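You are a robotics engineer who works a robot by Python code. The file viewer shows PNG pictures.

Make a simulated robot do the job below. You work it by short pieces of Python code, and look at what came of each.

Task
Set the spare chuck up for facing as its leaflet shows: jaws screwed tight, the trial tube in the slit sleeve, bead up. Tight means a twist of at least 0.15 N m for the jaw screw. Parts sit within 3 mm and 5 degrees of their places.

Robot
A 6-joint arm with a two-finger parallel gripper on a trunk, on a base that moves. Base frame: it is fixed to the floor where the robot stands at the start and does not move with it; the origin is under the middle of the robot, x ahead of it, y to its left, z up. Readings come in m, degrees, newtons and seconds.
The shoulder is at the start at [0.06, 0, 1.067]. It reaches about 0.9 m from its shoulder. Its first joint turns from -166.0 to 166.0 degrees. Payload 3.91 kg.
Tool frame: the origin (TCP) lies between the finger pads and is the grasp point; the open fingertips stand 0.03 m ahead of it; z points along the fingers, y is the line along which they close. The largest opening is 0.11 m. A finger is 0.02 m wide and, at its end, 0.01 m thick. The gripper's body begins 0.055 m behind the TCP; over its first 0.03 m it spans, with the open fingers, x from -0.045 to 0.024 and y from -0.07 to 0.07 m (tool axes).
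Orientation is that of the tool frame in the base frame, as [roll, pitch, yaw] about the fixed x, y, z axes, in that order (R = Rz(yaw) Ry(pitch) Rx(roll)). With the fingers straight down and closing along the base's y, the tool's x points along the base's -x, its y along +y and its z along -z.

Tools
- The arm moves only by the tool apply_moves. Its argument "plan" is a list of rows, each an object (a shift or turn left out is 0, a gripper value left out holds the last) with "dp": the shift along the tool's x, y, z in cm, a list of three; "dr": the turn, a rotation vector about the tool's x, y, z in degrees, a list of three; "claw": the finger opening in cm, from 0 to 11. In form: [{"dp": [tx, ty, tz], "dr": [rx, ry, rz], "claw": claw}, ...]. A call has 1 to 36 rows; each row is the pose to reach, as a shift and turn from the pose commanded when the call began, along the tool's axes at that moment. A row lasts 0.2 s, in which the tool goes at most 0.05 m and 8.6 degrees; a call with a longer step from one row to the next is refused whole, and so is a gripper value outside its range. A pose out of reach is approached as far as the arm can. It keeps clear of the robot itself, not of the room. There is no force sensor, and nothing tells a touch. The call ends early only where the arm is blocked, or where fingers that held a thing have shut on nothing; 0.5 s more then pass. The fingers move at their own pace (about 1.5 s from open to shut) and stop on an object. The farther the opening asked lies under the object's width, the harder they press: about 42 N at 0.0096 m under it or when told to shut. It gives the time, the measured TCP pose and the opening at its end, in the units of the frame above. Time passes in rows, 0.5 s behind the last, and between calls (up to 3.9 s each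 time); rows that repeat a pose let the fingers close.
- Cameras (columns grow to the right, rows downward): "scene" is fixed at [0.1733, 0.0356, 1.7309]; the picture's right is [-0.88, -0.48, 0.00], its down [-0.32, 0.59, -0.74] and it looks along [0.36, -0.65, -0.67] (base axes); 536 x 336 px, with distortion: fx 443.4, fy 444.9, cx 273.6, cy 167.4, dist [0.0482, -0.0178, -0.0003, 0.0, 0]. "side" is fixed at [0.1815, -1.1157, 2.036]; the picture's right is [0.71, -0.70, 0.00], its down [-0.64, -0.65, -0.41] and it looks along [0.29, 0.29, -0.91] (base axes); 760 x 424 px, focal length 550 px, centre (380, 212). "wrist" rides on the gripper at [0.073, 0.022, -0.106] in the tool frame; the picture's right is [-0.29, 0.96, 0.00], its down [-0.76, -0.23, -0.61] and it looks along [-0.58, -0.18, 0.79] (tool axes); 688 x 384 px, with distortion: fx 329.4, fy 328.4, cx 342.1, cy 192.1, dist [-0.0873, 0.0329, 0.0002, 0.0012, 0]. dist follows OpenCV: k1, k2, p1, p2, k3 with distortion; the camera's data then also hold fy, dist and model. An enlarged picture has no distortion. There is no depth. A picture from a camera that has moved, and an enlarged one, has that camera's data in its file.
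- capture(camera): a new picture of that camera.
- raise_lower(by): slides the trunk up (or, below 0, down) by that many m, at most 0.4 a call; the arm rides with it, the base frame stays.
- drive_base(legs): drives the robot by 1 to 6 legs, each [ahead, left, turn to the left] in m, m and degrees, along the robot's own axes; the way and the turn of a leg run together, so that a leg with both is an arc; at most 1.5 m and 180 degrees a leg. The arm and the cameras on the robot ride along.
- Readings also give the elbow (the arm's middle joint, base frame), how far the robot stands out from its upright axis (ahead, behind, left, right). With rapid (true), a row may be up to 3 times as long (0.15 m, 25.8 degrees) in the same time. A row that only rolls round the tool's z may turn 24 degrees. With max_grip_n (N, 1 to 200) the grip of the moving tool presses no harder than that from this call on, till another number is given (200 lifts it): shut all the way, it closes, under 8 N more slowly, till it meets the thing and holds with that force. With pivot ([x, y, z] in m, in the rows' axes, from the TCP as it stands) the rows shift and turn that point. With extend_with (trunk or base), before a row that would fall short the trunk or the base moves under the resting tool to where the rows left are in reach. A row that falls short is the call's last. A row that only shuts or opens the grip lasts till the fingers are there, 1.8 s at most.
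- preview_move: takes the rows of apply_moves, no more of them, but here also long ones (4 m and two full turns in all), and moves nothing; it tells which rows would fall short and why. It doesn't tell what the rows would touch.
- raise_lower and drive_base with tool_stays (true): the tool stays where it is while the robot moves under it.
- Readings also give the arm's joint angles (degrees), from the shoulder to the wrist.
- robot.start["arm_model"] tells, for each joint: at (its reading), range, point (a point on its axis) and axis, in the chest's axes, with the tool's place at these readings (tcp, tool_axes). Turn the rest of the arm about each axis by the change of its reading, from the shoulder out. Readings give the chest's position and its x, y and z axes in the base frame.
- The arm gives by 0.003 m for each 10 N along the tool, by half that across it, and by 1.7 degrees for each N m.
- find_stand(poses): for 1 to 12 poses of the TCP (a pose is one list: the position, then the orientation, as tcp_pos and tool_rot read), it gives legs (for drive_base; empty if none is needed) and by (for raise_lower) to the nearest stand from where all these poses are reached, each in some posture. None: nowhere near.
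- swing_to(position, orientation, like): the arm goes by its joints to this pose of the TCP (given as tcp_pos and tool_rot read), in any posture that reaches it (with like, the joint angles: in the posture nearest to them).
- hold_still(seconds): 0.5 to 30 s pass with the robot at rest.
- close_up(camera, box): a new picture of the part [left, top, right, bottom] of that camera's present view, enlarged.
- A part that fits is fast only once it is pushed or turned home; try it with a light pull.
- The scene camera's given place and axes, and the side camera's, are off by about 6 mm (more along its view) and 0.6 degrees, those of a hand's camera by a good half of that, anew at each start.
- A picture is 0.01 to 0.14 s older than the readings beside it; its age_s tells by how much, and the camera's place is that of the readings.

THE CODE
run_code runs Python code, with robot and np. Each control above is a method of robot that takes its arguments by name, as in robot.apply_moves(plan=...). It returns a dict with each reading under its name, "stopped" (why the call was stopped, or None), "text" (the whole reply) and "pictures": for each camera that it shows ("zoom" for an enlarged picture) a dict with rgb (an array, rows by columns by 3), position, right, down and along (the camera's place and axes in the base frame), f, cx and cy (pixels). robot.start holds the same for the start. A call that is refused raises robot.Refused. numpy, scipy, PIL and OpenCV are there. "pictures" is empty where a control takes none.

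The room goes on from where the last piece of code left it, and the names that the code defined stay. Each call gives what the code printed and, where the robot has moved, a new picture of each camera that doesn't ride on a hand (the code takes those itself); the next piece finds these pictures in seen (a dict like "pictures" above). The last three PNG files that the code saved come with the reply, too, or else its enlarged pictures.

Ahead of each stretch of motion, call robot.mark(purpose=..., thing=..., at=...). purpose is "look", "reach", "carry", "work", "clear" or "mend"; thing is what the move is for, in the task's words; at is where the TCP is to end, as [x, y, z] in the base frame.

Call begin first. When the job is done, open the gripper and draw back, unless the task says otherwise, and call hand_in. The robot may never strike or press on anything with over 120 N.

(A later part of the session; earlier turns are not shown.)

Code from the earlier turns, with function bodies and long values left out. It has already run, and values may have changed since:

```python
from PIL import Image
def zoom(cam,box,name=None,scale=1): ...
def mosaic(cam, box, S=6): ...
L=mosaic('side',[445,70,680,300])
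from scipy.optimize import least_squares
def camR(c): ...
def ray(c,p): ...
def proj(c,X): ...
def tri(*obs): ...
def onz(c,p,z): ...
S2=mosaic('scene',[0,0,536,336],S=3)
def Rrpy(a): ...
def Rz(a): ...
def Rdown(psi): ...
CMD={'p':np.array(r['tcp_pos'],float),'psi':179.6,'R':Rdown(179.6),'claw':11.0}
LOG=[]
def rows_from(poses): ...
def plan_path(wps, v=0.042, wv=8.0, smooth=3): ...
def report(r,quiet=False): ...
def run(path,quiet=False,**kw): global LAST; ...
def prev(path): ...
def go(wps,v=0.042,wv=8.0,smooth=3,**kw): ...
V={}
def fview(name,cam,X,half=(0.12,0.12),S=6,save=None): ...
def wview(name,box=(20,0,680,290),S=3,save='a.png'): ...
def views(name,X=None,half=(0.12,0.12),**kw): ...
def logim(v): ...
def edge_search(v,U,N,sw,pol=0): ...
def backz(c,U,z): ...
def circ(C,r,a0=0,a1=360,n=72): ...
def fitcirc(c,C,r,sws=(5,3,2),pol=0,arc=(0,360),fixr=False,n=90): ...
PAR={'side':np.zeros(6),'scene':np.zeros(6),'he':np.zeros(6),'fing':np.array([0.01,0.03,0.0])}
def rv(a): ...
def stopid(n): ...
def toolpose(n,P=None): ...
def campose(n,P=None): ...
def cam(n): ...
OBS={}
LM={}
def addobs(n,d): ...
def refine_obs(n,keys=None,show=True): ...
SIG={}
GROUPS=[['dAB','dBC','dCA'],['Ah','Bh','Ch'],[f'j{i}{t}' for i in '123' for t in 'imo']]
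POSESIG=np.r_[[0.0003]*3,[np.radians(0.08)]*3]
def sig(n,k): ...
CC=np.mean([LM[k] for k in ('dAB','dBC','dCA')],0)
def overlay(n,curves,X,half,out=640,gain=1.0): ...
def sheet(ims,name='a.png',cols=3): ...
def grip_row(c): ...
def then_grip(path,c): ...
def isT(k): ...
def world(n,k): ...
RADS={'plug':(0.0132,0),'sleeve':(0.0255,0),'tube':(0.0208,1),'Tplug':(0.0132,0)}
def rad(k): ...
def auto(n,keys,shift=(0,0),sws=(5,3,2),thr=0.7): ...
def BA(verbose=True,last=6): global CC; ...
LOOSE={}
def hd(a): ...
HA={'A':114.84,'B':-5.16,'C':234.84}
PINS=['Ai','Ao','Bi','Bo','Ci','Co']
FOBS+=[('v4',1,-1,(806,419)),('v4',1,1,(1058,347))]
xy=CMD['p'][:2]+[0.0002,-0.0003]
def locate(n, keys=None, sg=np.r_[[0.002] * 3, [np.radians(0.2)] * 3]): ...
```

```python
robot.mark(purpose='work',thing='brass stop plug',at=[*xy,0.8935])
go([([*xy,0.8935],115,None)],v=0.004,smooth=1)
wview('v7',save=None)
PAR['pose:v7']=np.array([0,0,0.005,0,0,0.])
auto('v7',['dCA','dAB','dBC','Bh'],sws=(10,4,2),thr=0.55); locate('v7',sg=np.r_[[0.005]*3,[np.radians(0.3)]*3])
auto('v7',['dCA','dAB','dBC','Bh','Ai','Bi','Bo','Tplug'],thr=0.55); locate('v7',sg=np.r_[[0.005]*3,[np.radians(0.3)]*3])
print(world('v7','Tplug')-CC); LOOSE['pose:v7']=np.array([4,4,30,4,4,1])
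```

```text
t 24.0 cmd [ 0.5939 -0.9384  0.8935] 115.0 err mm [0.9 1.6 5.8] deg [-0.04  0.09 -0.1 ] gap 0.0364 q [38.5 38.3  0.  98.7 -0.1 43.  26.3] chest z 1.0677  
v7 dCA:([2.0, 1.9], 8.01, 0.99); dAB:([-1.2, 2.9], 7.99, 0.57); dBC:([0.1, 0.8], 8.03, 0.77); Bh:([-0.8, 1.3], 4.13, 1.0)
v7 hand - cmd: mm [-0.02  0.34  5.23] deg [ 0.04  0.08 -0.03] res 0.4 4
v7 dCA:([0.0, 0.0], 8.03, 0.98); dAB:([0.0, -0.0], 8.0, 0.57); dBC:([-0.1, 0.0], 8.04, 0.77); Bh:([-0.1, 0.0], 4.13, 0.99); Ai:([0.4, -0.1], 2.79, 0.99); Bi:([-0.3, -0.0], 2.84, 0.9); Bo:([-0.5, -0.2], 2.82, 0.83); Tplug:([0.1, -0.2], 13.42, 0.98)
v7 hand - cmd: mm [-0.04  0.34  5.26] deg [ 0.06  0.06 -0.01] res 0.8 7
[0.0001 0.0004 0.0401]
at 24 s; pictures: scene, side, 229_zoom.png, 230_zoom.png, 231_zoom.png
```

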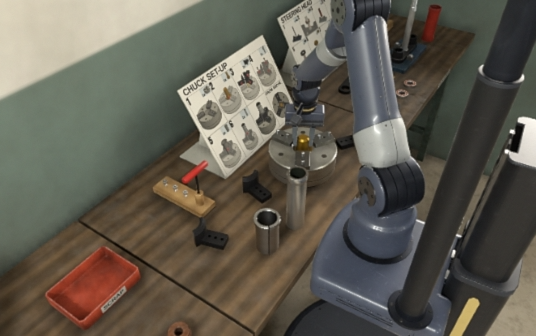

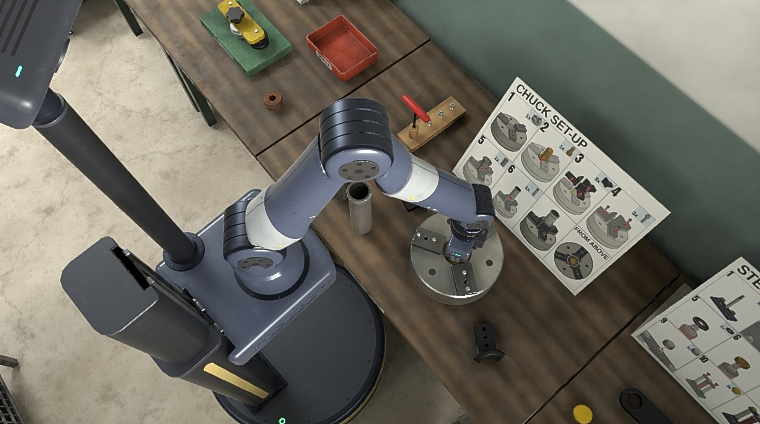

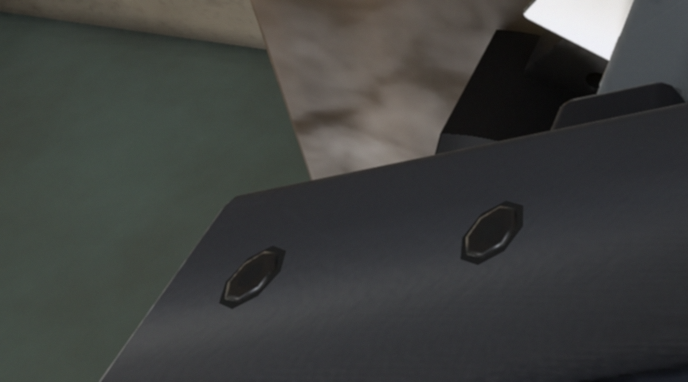

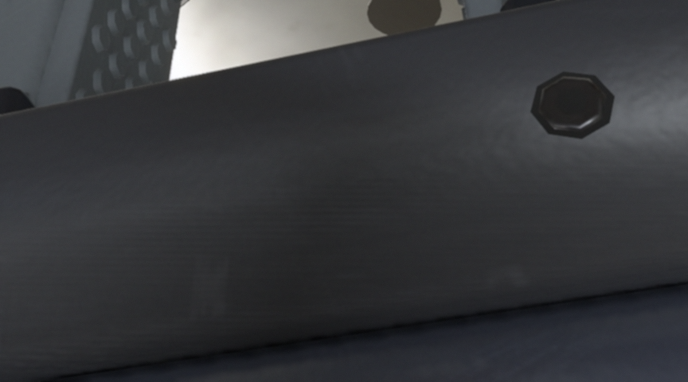

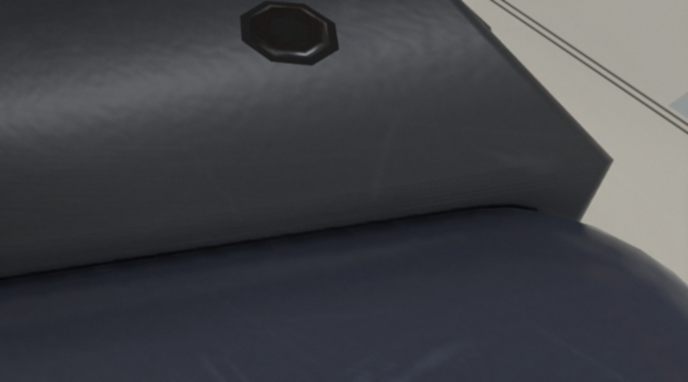

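```python
def jawpose(j):
    d=LM[j+'o']-LM[j+'i']; return np.mean([LM[j+t] for t in 'imo'],0),np.degrees(np.arctan2(d[1],d[0]))%360
for j in ('j1','j2','j3'): print(j,jawpose(j))
c=cam('side0'); print('width',np.linalg.norm(onz(c,(787,669),LM['j2m'][2])-onz(c,(828,750),LM['j2m'][2])))
print('table z',tri((c,(554,433)),(cam('scene0'),(532,772)))[0],LM['leaf'])
Pj,aj=jawpose('j3'); g=Pj+[0,0,0.0175]
robot.mark(purpose='clear',thing='brass stop plug',at=[*xy,0.95])
rel=[(np.array([*xy,0.898]),115,None),(np.array([*xy,0.898]),115,4.6)]
run(rel)
robot.mark(purpose='reach',thing='first jaw',at=g.tolist())
pth=plan_path([([*xy,0.965],112,None,0.03),([*g[:2],0.95],aj+2,6.0),([*g[:2],0.85],aj,None,0.035),(g,aj,None,0.018)],smooth=2)
run(pth)
views('v8')
```

```text
j1 (array([ 0.6625, -0.5548,  0.7977]), np.float64(191.04695085721784))
j2 (array([ 0.6441, -0.7623,  0.7974]), np.float64(161.4057408960756))
j3 (array([ 0.5112, -1.1079,  0.7966]), np.float64(51.02777648090551))
width 0.039959808819713484
table z [ 0.6385 -0.579   0.7792] [ 0.7732 -0.7711  0.7822]
t 24.7 cmd [ 0.5939 -0.9384  0.898 ] 115.0 err mm [ 0.3 -0.1  1.2] deg [-0.   0.  -0.1] gap 0.0448 q [38.6 38.4  0.  98.7  0.  42.8 26.2] chest z 1.0675  
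t 29.3 cmd [ 0.5112 -1.1079  0.8141] 51.03 err mm [0.8 0.7 0.5] deg [ 0.37 -0.17 -0.03] gap 0.0602 q [60.8 56.7  0.  81.7  0.3 41.8 67.7] chest z 1.0674
at 29 s; pictures: scene, side, a.png, b.png
```

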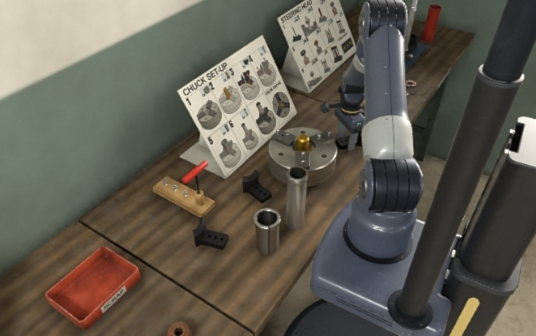

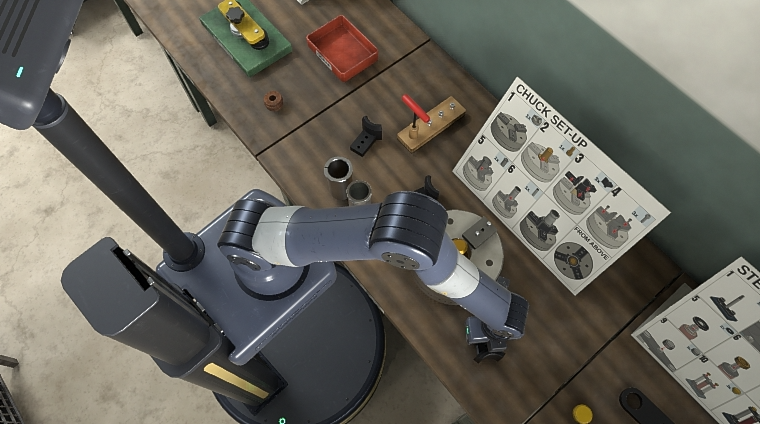

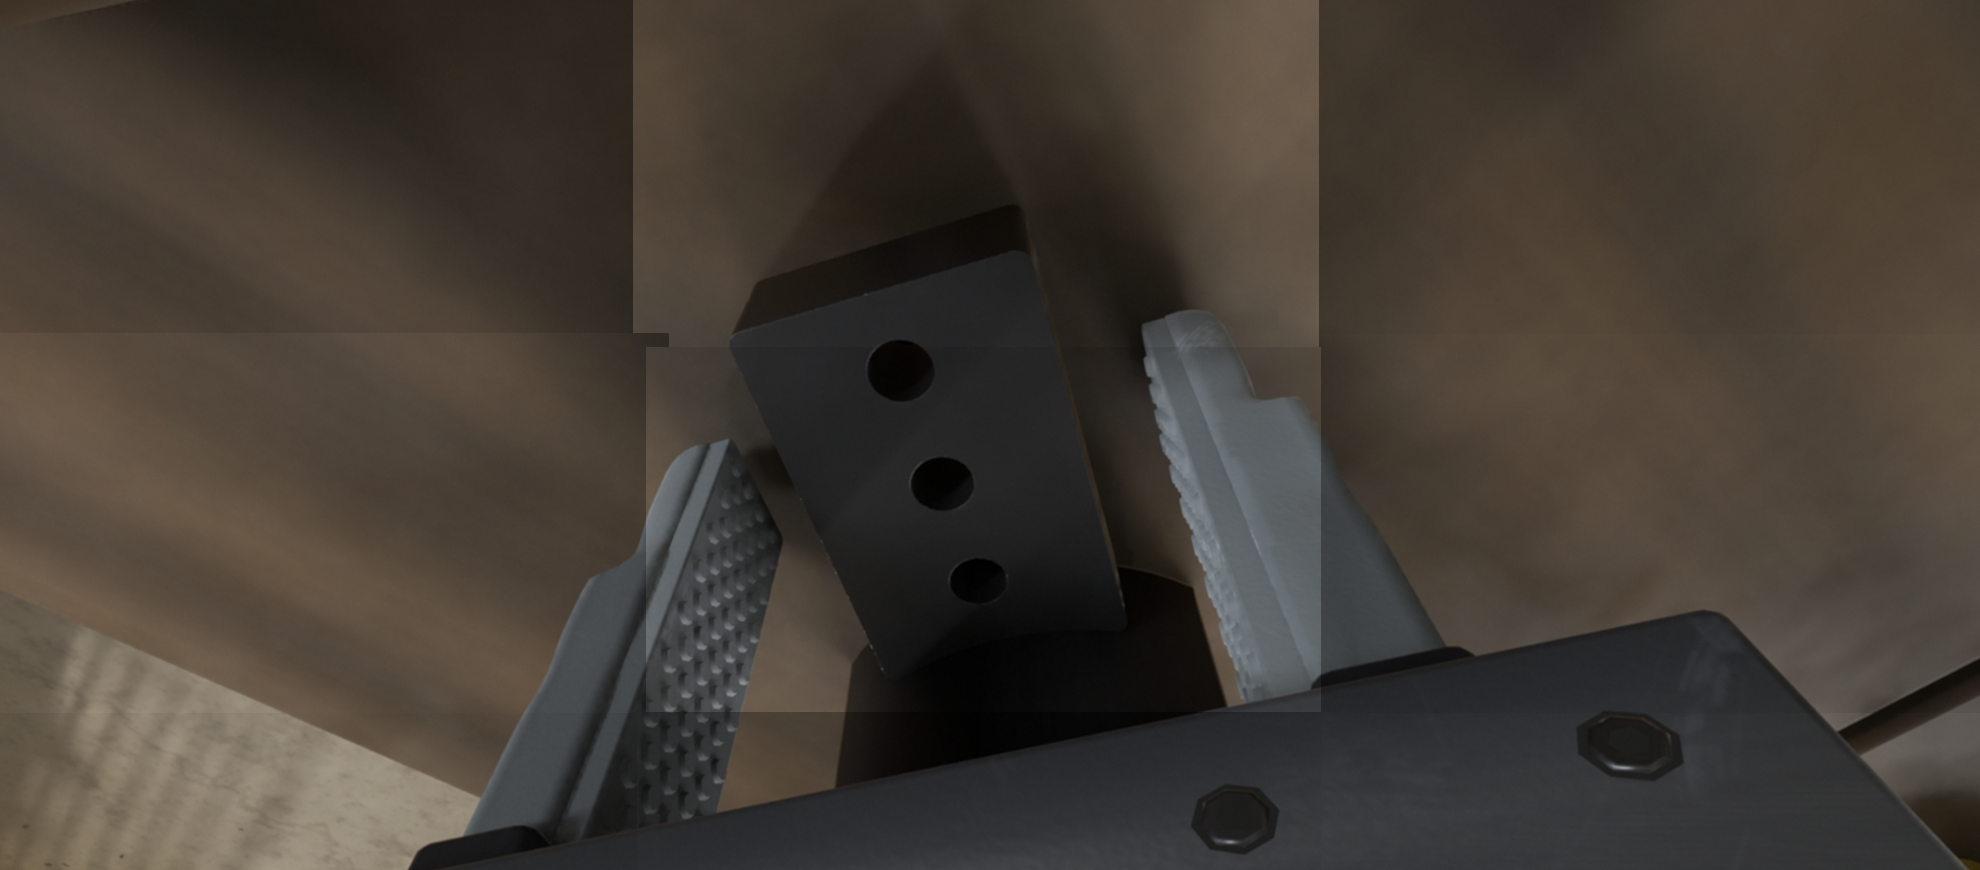

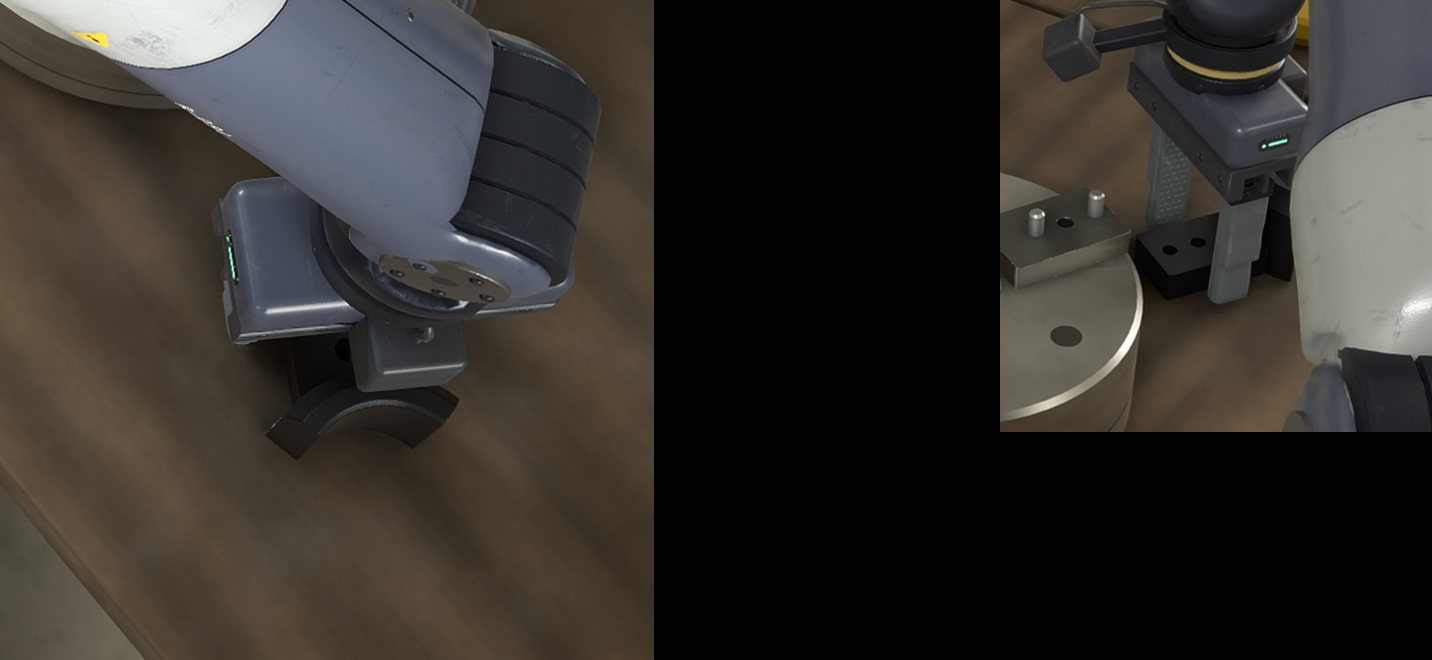

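```python
auto('v8',['j3i','j3m','j3o'],sws=(10,4,2)); d=locate('v8')
FOBS+=[('v8',1,-1,(731,438)),('v8',-1,-1,(783,540)),('v8',1,1,(1142,324))]
assert np.abs(d[:3]).max()<0.002
run(grip_row(2.5))
Tg=LM['Bh']+[0,0,0.018+0.0175]
robot.mark(purpose='carry',thing='first jaw',at=Tg.tolist())
go([([*g[:2],0.965],aj-3,None),([*Tg[:2],0.965],HA['B'],None),([*Tg[:2],0.930],HA['B'],None,0.02)],smooth=2)
views('v9',X=Tg)
```

```text
v8 j3i:([-5.2, -0.3], 4.25, 1.0); j3m:([-5.7, -1.2], 4.37, 1.0); j3o:([-5.7, -2.0], 4.3, 1.0)
v8 hand - cmd: mm [-0.01 -0.93 -0.53] deg [ 0.04 -0.04  0.15] res 0.7 3
t 30.0 cmd [ 0.5112 -1.1079  0.8141] 51.03 err mm [1.1 1.7 2.3] deg [ 0.37 -0.17 -0.03] gap 0.0397 q [60.7 56.6  0.  81.7  0.3 41.9 67.8] chest z 1.0674  
t 33.5 cmd [ 0.6685 -0.9448  0.93  ] -5.16 err mm [ 2.5 -0.   2.1] deg [-0.13 -0.29  0.16] gap 0.0397 q [ 33.4  41.6   0.   84.4   0.1  53.7 151.2] chest z 1.0675
at 34 s; pictures: scene, side, a.png, b.png
```

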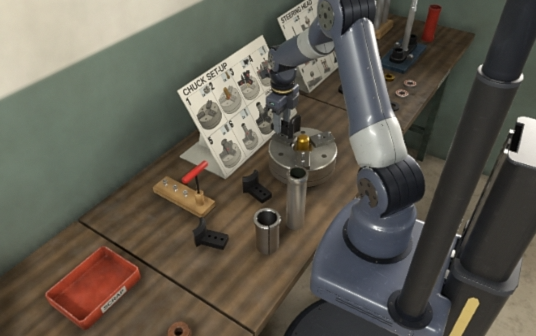

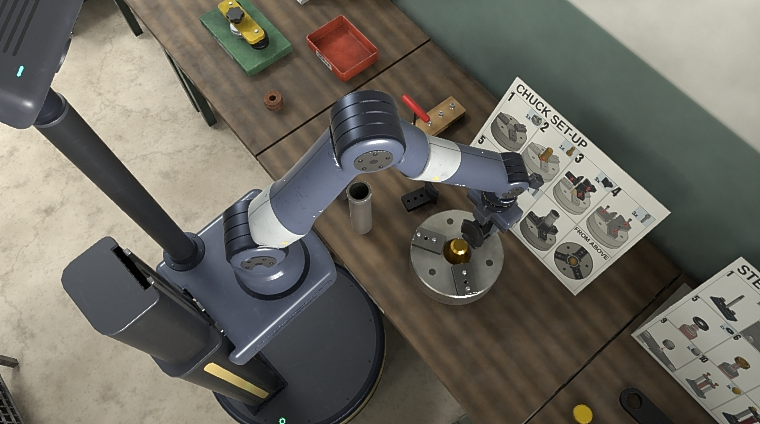

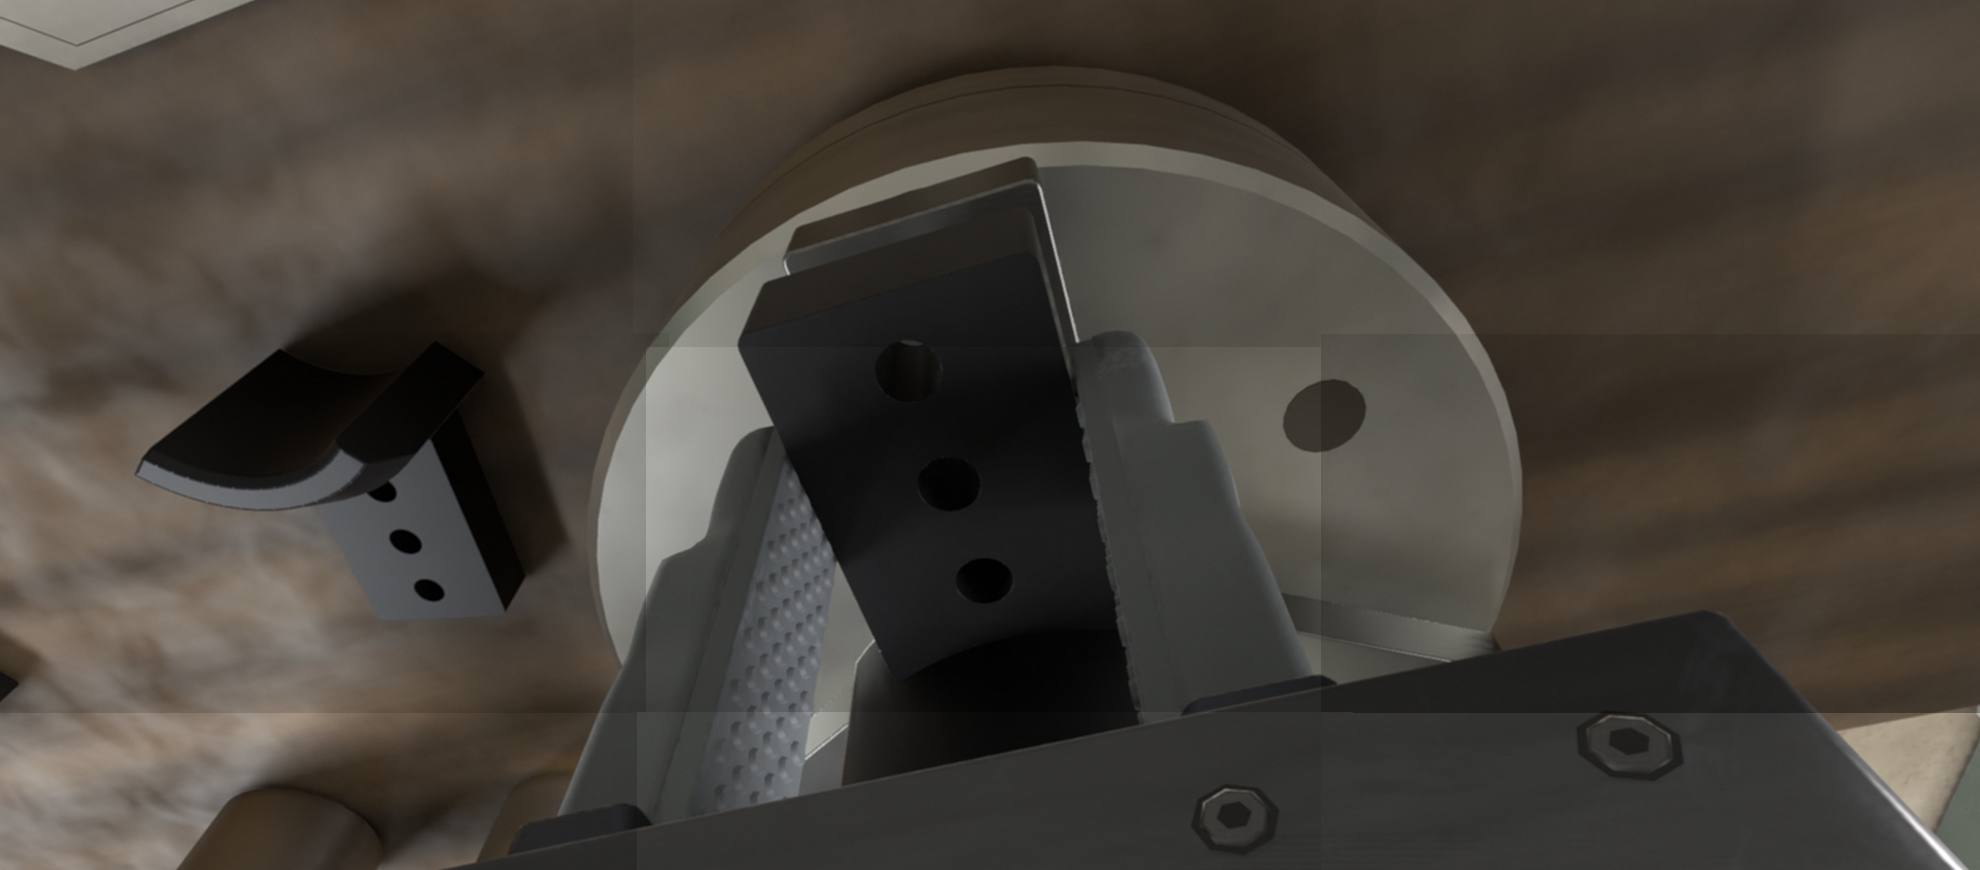

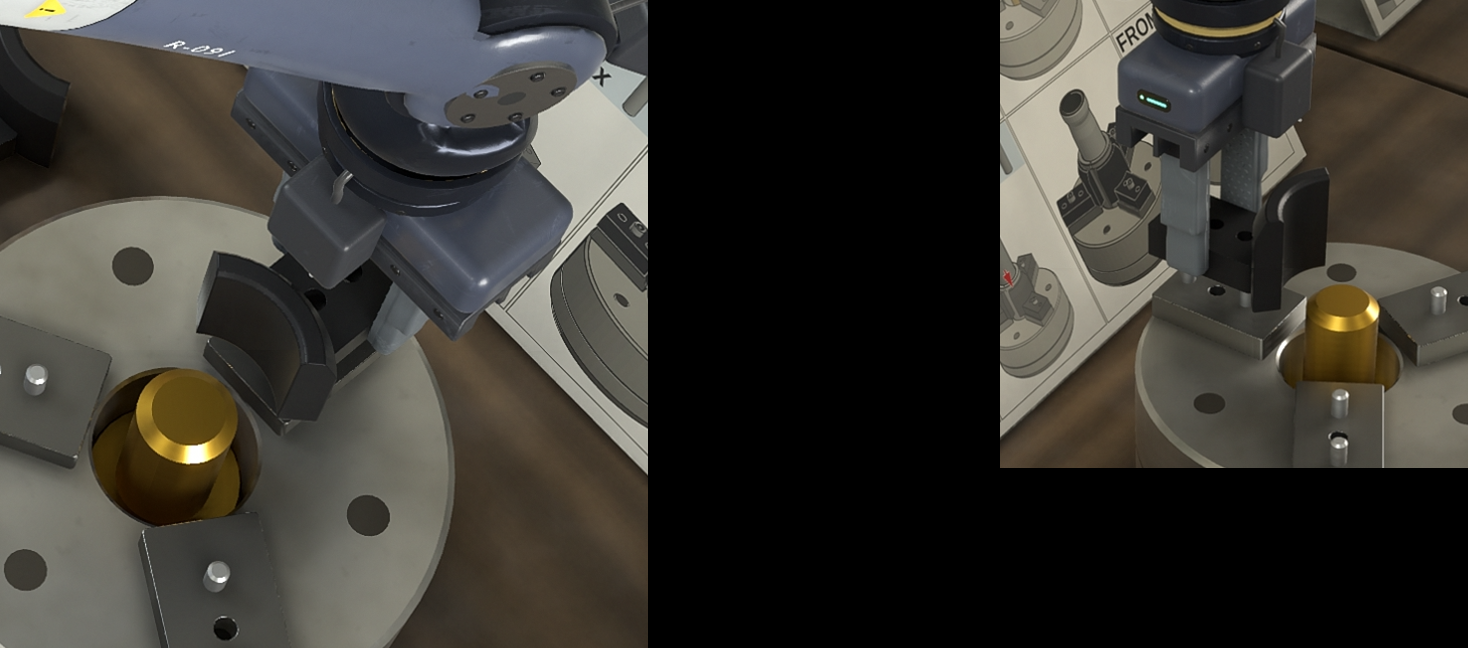

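```python
auto('v9',['dBC','j2m','j2o'],sws=(10,4,2)); addobs('v9',dict(leaf=(75,70)))
sd=BA()
def totool(n,X): p,R=toolpose(n); return R.T@(X-p)
def jaw_in_hand(n,zt):
    c=cam(n); p,R=toolpose(n); out=[]
    for x in (-0.018,0,0.018):
        f=fitcirc(c,p+R@np.array([x,0,zt]),0.0043,sws=(10,4,2),pol=1); out.append(f['C']); print(' hole',np.round(totool(n,f['C'])*1000,2),round(f['r']*1000,2),round(f['inl'],2))
    return np.array(out)
zt=totool('v8',LM['j3m'])[2]; H3=jaw_in_hand('v9',zt)
def pins(k): return np.array([CC+rr*hd(HA[k]) for rr in (0.057,0.075,0.093)])
print((H3-pins('B'))*1000, (np.array([LM['Bi'],LM['Bh'],LM['Bo']])-pins('B'))*1000)
```

```text
v9 dBC:([-1.0, 10.7], 8.0, 0.98); j2m:([4.6, 3.9], 4.18, 1.0); j2o:([3.7, 3.7], 4.06, 1.0)
v4_side rms 0.11 {} 
v6 rms 0.07 {} [-0.38  0.35  1.34  0.09 -0.02 -0.03]
v6_scene rms 0.13 {} 
v7 rms 0.09 {} [-0.24  0.42  5.34  0.06  0.06 -0.03]
v8 rms 0.06 {} [-0.18 -0.51 -0.02  0.03 -0.03  0.09]
v9 rms 0.11 {} [ 1.57 -0.25  0.17  0.08 -0.03  0.07]
he [-1.6691  1.802   5.7256] [-0.1141 -0.3503 -0.0818] sd [0.2502 0.1415 0.5855] [0.0461 0.0649 0.0451]
fing [0.0099 0.0302 0.0011] G [-0.078  -0.0618] [0.0626 0.0408]
CC [ 593.5788 -937.7988  857.3523]
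 hole [-17.5    0.24  17.21] 4.24 1.0
 hole [ 0.42  0.31 17.21] 4.37 0.99
 hole [18.37  0.33 17.21] 4.25 0.7
[[ 2.3065 -0.7715 55.5938]
 [ 2.2254 -0.8067 55.6023]
 [ 2.1723 -0.8009 55.6107]] [[ 0.004   0.033  26.9418]
 [-0.0223  0.0301 13.492 ]
 [ 0.1703 -0.0377 26.7896]]
at 34 s; pictures: none, as the robot has not moved
```

```python
POSESIG=np.r_[[0.0006]*3,[np.radians(0.1)]*3]
sd=BA(last=12)
H3=jaw_in_hand('v9',totool('v8',LM['j3m'])[2]); print((H3-pins('B'))*1000)
def rect(k,r0,r1,hw,z):
    u,w_=hd(HA[k]),hd(HA[k]+90); return np.array([CC+a*u+b*w_+[0,0,z] for a,b in ((r0,hw),(r1,hw),(r1,-hw),(r0,-hw),(r0,hw))])
cs=[rect(k,0.0335,0.103,0.022,0.0135) for k in 'ABC']+[circ(CC-[0,0,0.0005],0.102,n=120)]
sheet([overlay(n,cs,LM['Bh']+0.01*hd(-5),0.05,out=660,gain=1.4) for n in ('v9','v5','v6')])
```

```text
v1 rms 0.14 {} [ 0.61  0.11  0.56  0.07 -0.05 -0.14]
v2 rms 0.1 {} [-0.16  0.96 -0.52  0.05  0.09 -0.08]
v3 rms 0.05 {} [ 0.1  -0.29  0.1   0.02 -0.06  0.08]
v4 rms 0.12 {} [-0.14 -0.33 -0.62  0.04 -0.01  0.06]
v5 rms 0.21 {} [-0.36 -0.    0.02 -0.    0.12 -0.03]
v5_scene rms 0.12 {} 
v4_side rms 0.05 {} 
v6 rms 0.07 {} [-0.62  0.45  1.5  -0.   -0.04 -0.03]
v6_scene rms 0.12 {} 
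v7 rms 0.08 {} [-0.48  0.52  5.5  -0.04  0.03 -0.03]
v8 rms 0.03 {} [-0.56 -0.34  0.27  0.01 -0.    0.03]
v9 rms 0.08 {} [ 0.9  -0.07  0.22  0.09 -0.06  0.09]
he [-1.7789  1.8645  5.2465] [-0.0856 -0.2727 -0.0976] sd [0.287  0.1758 0.6196] [0.0566 0.0753 0.0565]
fing [0.0099 0.0299 0.0012] G [-0.0352 -0.0291] [0.0677 0.0507]
CC [ 593.3308 -937.6315  858.0382]
 hole [-17.24   0.33  16.55] 4.23 1.0
 hole [ 0.62  0.39 16.55] 4.35 1.0
 hole [18.52  0.4  16.55] 4.24 0.7
[[ 2.1443 -0.8809 55.609 ]
 [ 2.0031 -0.8937 55.624 ]
 [ 1.905  -0.867  55.639 ]]
at 34 s; pictures: a.png
```

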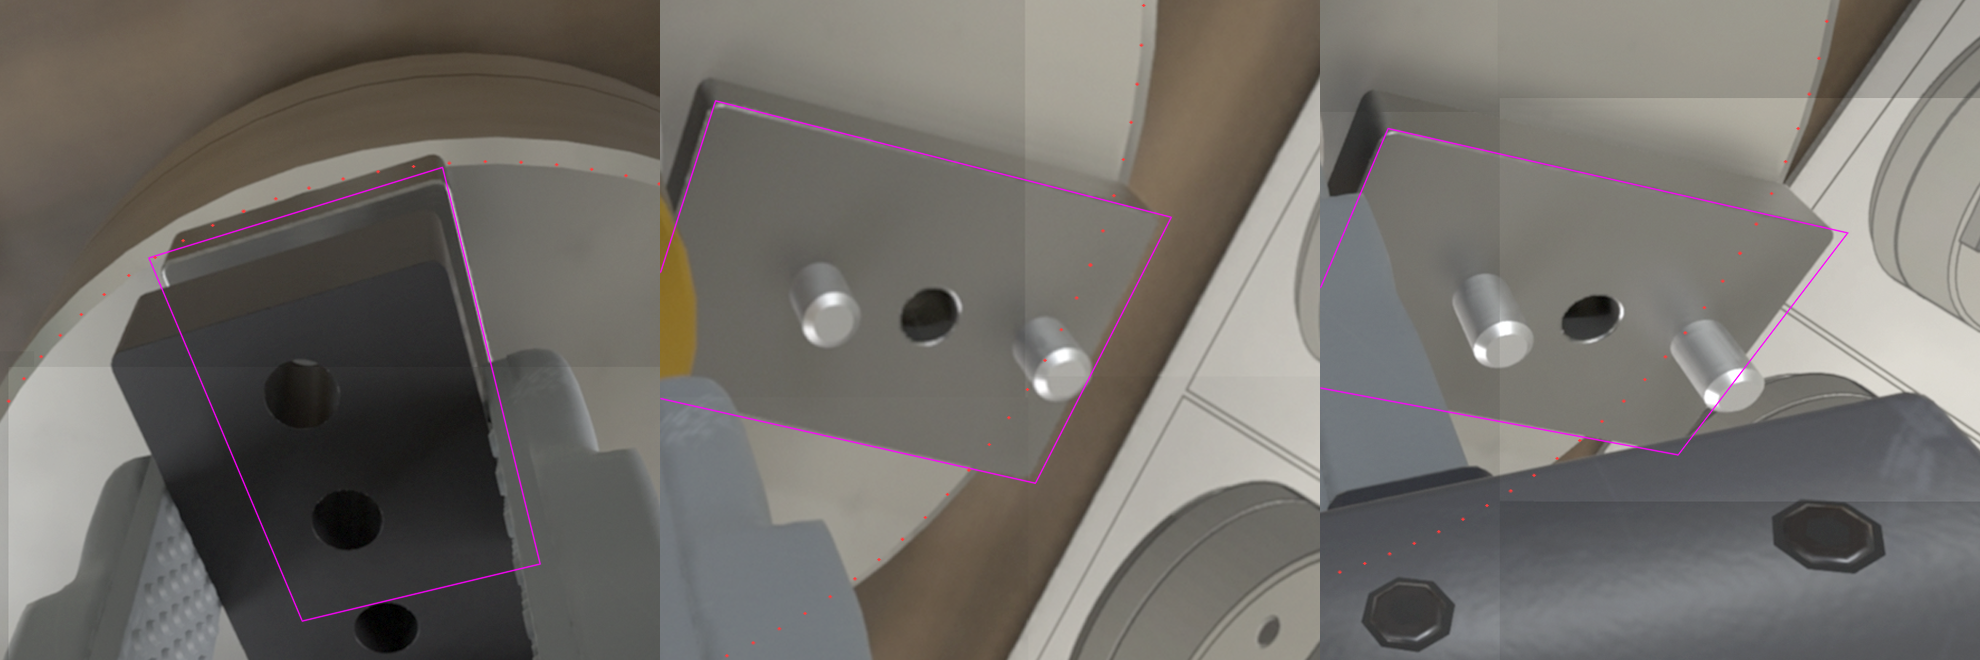

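```python
def blank(): Image.fromarray(np.zeros((8,8,3),np.uint8)).save('z.png')
go([(CMD['p']+[-0.0018,0.00085,-0.008],CMD['psi'],None)],v=0.008,smooth=1)
wview('v10')
SG=np.r_[[0.001]*3,[np.radians(0.12)]*3]
auto('v10',['dBC','j2m','j2o'],sws=(10,4,2)); locate('v10',sg=SG)
zt=totool('v8',LM['j3m'])[2]+0.0003
H3=jaw_in_hand('v10',zt); print((H3-pins('B'))*1000)
```

```text
t 34.6 cmd [ 0.6667 -0.9439  0.922 ] -5.16 err mm [ 1.4 -0.5  2.1] deg [0.11 0.09 0.16] gap 0.0397 q [ 33.5  42.4   0.   84.7   0.   53.1 151.1] chest z 1.0675  
v10 dBC:([-3.1, -0.9], 7.92, 1.0); j2m:([-0.3, -5.9], 4.13, 1.0); j2o:([-0.4, -6.0], 4.0, 1.0)
v10 hand - cmd: mm [-0.11 -0.42  0.91] deg [0.2  0.07 0.24] res 0.4 3
 hole [-17.47   0.27  16.85] 4.25 1.0
 hole [ 0.43  0.35 16.85] 4.36 0.93
 hole [18.38  0.36 16.85] 4.27 0.88
[[-0.9267 -0.309  48.0409]
 [-1.0246 -0.3122 48.0142]
 [-1.0716 -0.2326 47.9876]]
at 35 s; pictures: scene, side, a.png
```

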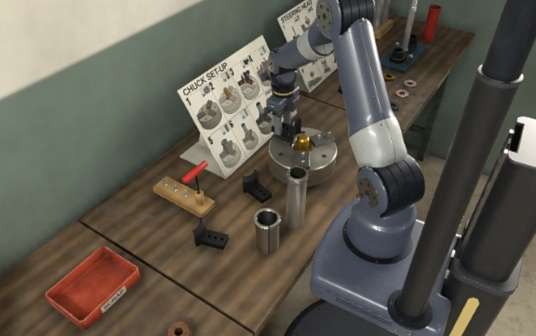

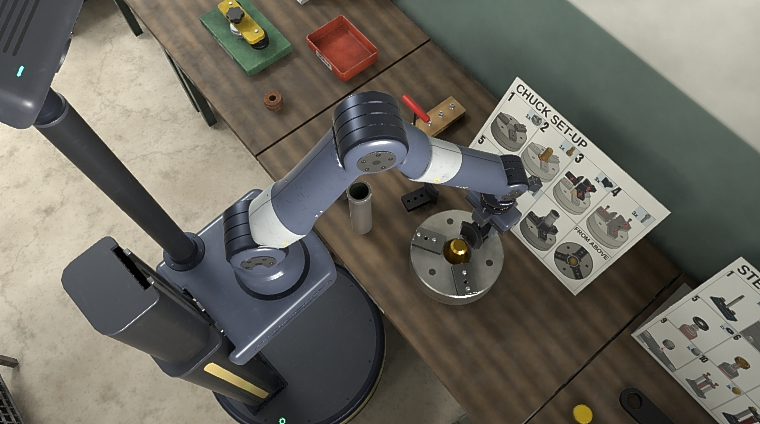

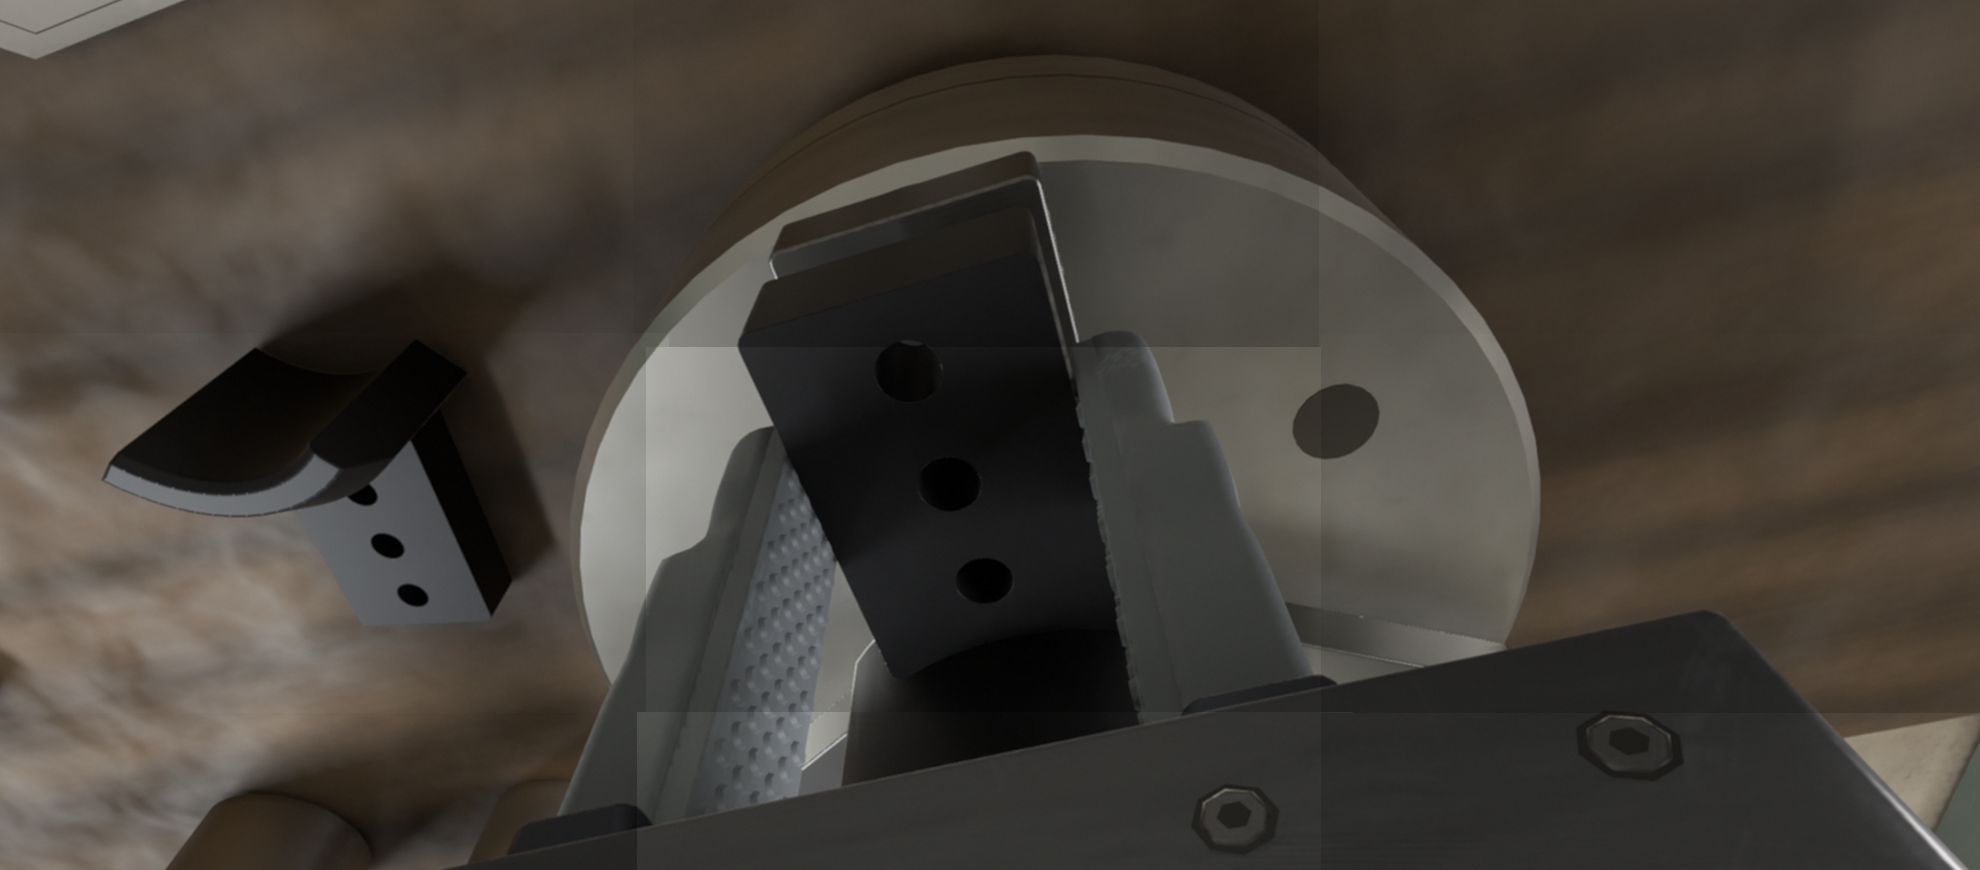

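```python
p0=CMD['p']+[0.0007,0.0002,0]
go([(p0-[0,0,0.002],CMD['psi'],None,0.002),(p0-[0,0,0.009],CMD['psi'],None)],v=0.004,smooth=1)
if LOG[-1]['e'][2]<0.0045:
    go([(p0-[0,0,0.0205],CMD['psi'],None)],v=0.005,smooth=1)
views('v11',X=Tg)
PAR['pose:v11']=np.array([0,0,LOG[-1]['e'][2]-0.001,0,0,0.])
SGC=np.r_[[0.0015,0.0015,0.006],[np.radians(0.2)]*3]
auto('v11',['dBC','j2m','j2o'],sws=(12,4,2)); locate('v11',sg=SGC); LOOSE['pose:v11']=np.array([3,3,20,3,3,2])
H3=jaw_in_hand('v11',zt); print((H3-pins('B'))*1000)
```

```text
t 35.8 cmd [ 0.6674 -0.9437  0.913 ] -5.16 err mm [ 1.1 -0.7  2.4] deg [-0.1   0.01  0.16] gap 0.0397 q [ 33.4  43.3   0.   85.2  -0.1  51.4 151.3] chest z 1.0675  
t 36.7 cmd [ 0.6674 -0.9437  0.9015] -5.16 err mm [1.8 0.2 6.9] deg [0.01 0.1  0.16] gap 0.0397 q [ 33.4  44.2   0.   85.1   0.   50.7 151.3] chest z 1.0677  
v11 dBC:([-0.4, 2.3], 8.02, 0.94); j2m:([-2.9, -1.4], 4.17, 1.0); j2o:([-2.9, -1.3], 4.06, 1.0)
v11 hand - cmd: mm [-0.2  -0.26  5.27] deg [0.11 0.05 0.16] res 0.2 3
 hole [-17.45   0.28  16.85] 4.25 0.69
 hole [ 0.42  0.34 16.85] 4.37 1.0
 hole [18.32  0.36 16.85] 4.27 0.69
[[-0.2846  0.0329 31.8994]
 [-0.4139  0.0317 31.8816]
 [-0.5118  0.0759 31.8637]]
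at 37 s; pictures: scene, side, a.png, b.png
```

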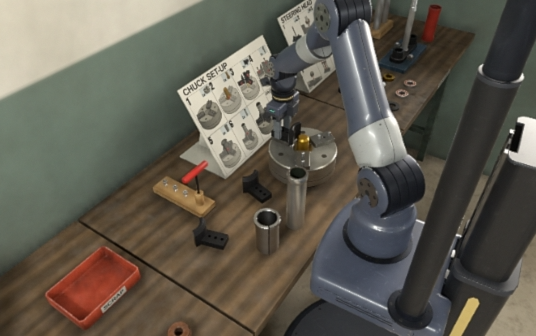

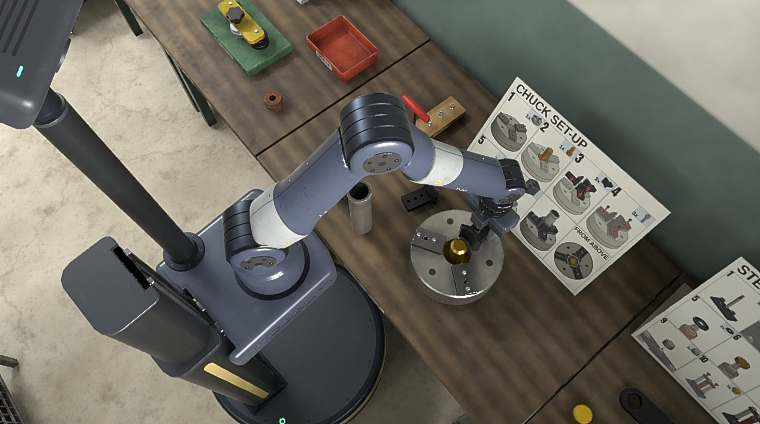

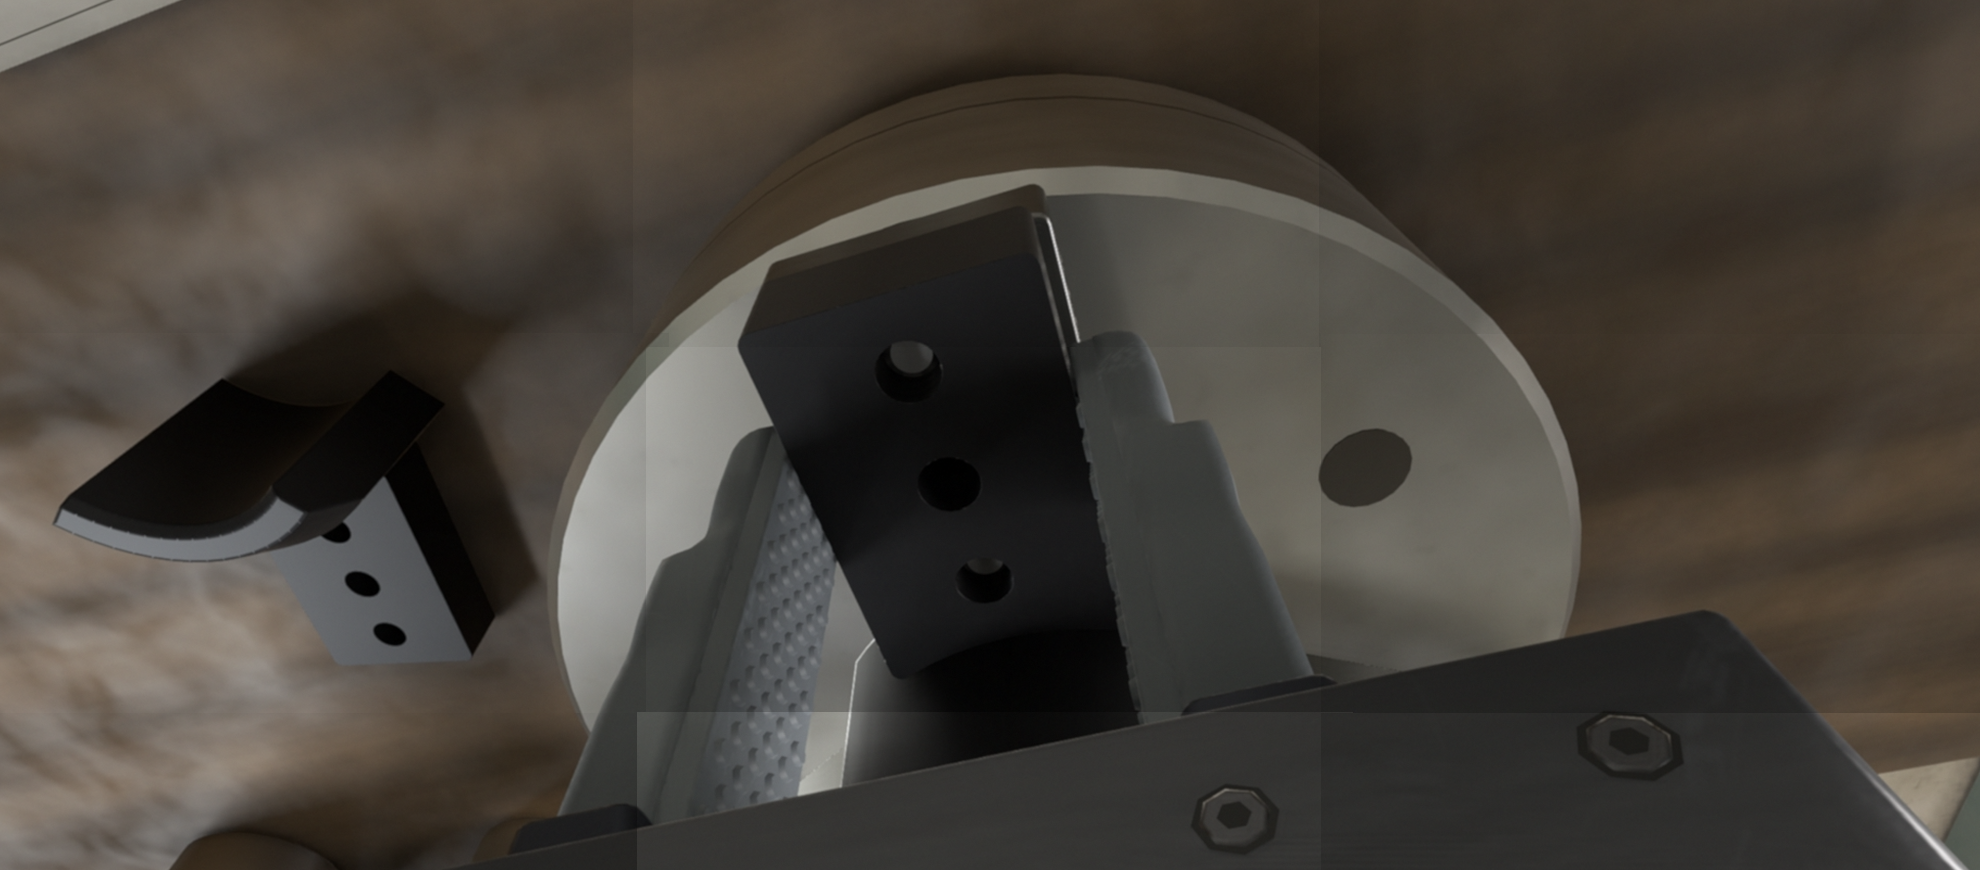

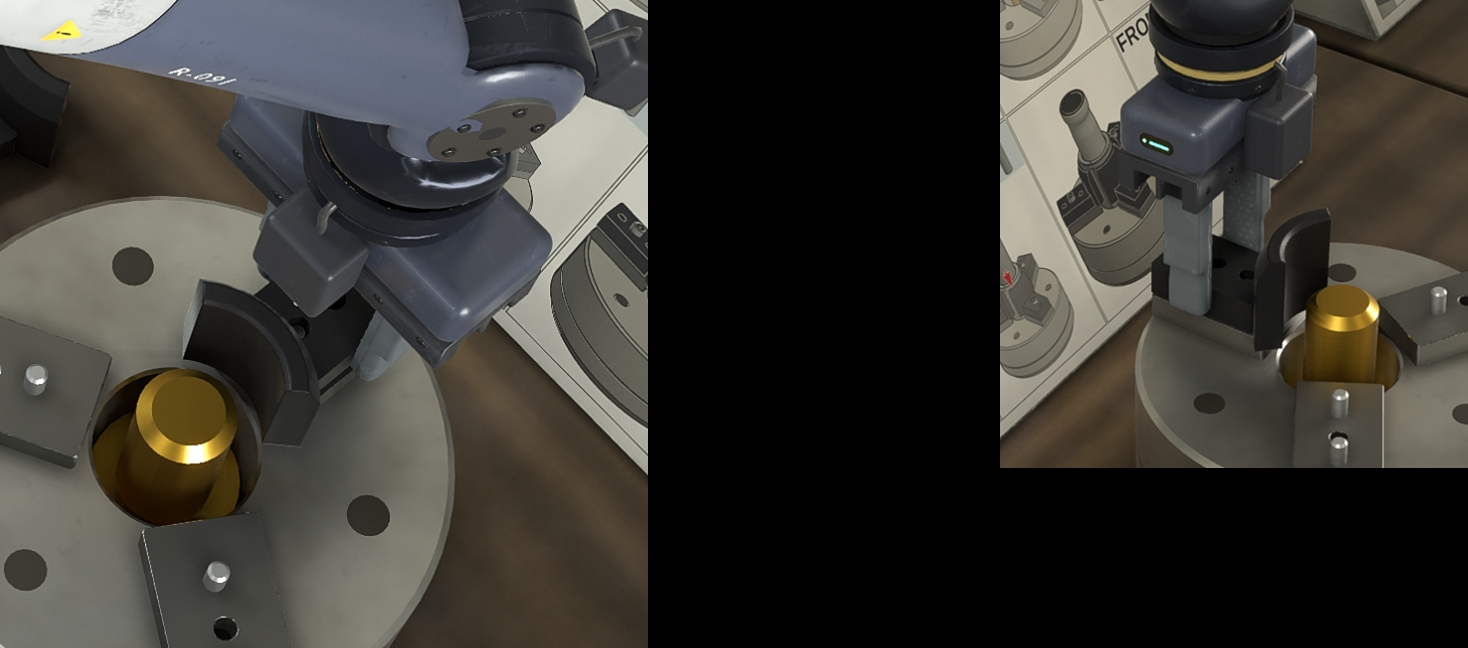

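```python
def on_tool_plane(n,px,nrm,off=0):
    o,d=ray(cam(n),px); p,R=toolpose(n); o=R.T@(o-p); d=R.T@d; nrm=np.array(nrm); return o+d*(off-o@nrm)/(d@nrm)
for n,pxs in (('v3_scene',[(600,128),(537,192),(556,82)]),('v8_scene',[(43,40),(70,82)]),('v1_scene',[(488,97),(418,135),(470,52)])):
    for px in pxs:
        X=on_tool_plane(n,px,[-0.29,0.957,0]); print(n,X,np.hypot(*X[:2]))
Pj,aj=jawpose('j2'); g=Pj+[0,0,0.0175]
print('tube in tool',Rdown(aj).T@(LM['tube']-g))
c=cam('side0');s_=cam('scene0')
print('handle ends',tri((c,(807,68)),(s_,(268,422))),tri((c,(948,211)),(s_,(394,317))))
print('jaw wall top',tri((c,(668,235)),(s_,(374,640))),tri((c,(580,185)),(s_,(318,714))))
Lc=dict(L);Lc['cam']='side';V['L']=Lc;S2['cam']='scene';V['S2']=S2
print('leaflet top',tri((cam('L'),((517-445)*6,(77-70)*6)),(cam('S2'),(533,274))),tri((cam('L'),((671-445)*6,(212-70)*6)),(cam('S2'),(787,109))))
```

```text
v3_scene [ 0.0968  0.0293 -0.1254] 0.10118587823789406
v3_scene [ 0.0777  0.0235 -0.0902] 0.08119712328958999
v3_scene [ 0.0825  0.025  -0.1442] 0.08619302088107363
v8_scene [ 0.094   0.0285 -0.1244] 0.0982469989031885
v8_scene [ 0.0783  0.0237 -0.0968] 0.08181788256688857
v1_scene [ 0.0989  0.03   -0.1231] 0.10333323527870861
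v1_scene [ 0.0717  0.0217 -0.0953] 0.07487753647264055
v1_scene [ 0.0884  0.0268 -0.139 ] 0.09239799674949802
tube in tool [ 0.1451  0.0007 -0.1537]
handle ends (array([ 0.7714, -0.5924,  0.9256]), np.float64(0.000579205919619925)) (array([ 0.7645, -0.6775,  0.9231]), np.float64(0.00014227801135254837))
jaw wall top (array([ 0.7132, -0.5703,  0.839 ]), np.float64(0.0027691591611058034)) (array([ 0.7076, -0.5245,  0.8373]), np.float64(0.00012246433901682543))
leaflet top (array([ 0.9204, -0.7848,  1.0436]), np.float64(0.00032465006811799947)) (array([ 0.8835, -1.2026,  1.0438]), np.float64(0.0013350911605922381))
at 37 s; pictures: none, as the robot has not moved
```

```python
p=CMD['p']+[0,0,0.0045]
robot.mark(purpose='clear',thing='first jaw',at=[*p[:2],0.975])
run([(p,CMD['psi'],None),(p,CMD['psi'],5.6)])
robot.mark(purpose='reach',thing='second jaw',at=g.tolist())
go([([*p[:2],0.935],CMD['psi'],None,0.025),([*p[:2],0.975],5,None),([0.66,-0.84,0.98],85,None),([*g[:2],0.93],147,None),([*g[:2],0.87],aj,None,0.03),(g,aj,None,0.02)],smooth=2,wv=8.4)
wview('v12')
auto('v12',['j2i','j2m','j2o'],sws=(12,4,2)); d=locate('v12',sg=SG)
```

```text
t 37.5 cmd [ 0.6674 -0.9437  0.906 ] -5.16 err mm [1.5 1.1 2.2] deg [0.01 0.1  0.16] gap 0.056 q [ 33.5  44.    0.   85.4  -0.1  50.7 151.2] chest z 1.0675  
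t 43.0 cmd [ 0.6434 -0.7622  0.8156] 161.36 err mm [ 0.3 -0.3  2.2] deg [-0.03  0.22  0.04] gap 0.056 q [ 12.1  47.5   0.  104.9  -0.1  27.6   6.3] chest z 1.0674  
v12 j2i:([-0.7, -7.0], 4.21, 0.97); j2m:([0.1, -6.9], 4.31, 0.98); j2o:([0.7, -6.5], 4.24, 0.87)
v12 hand - cmd: mm [ 0.15 -0.08  1.54] deg [-0.   -0.    0.12] res 0.8 3
at 43 s; pictures: scene, side, a.png
```

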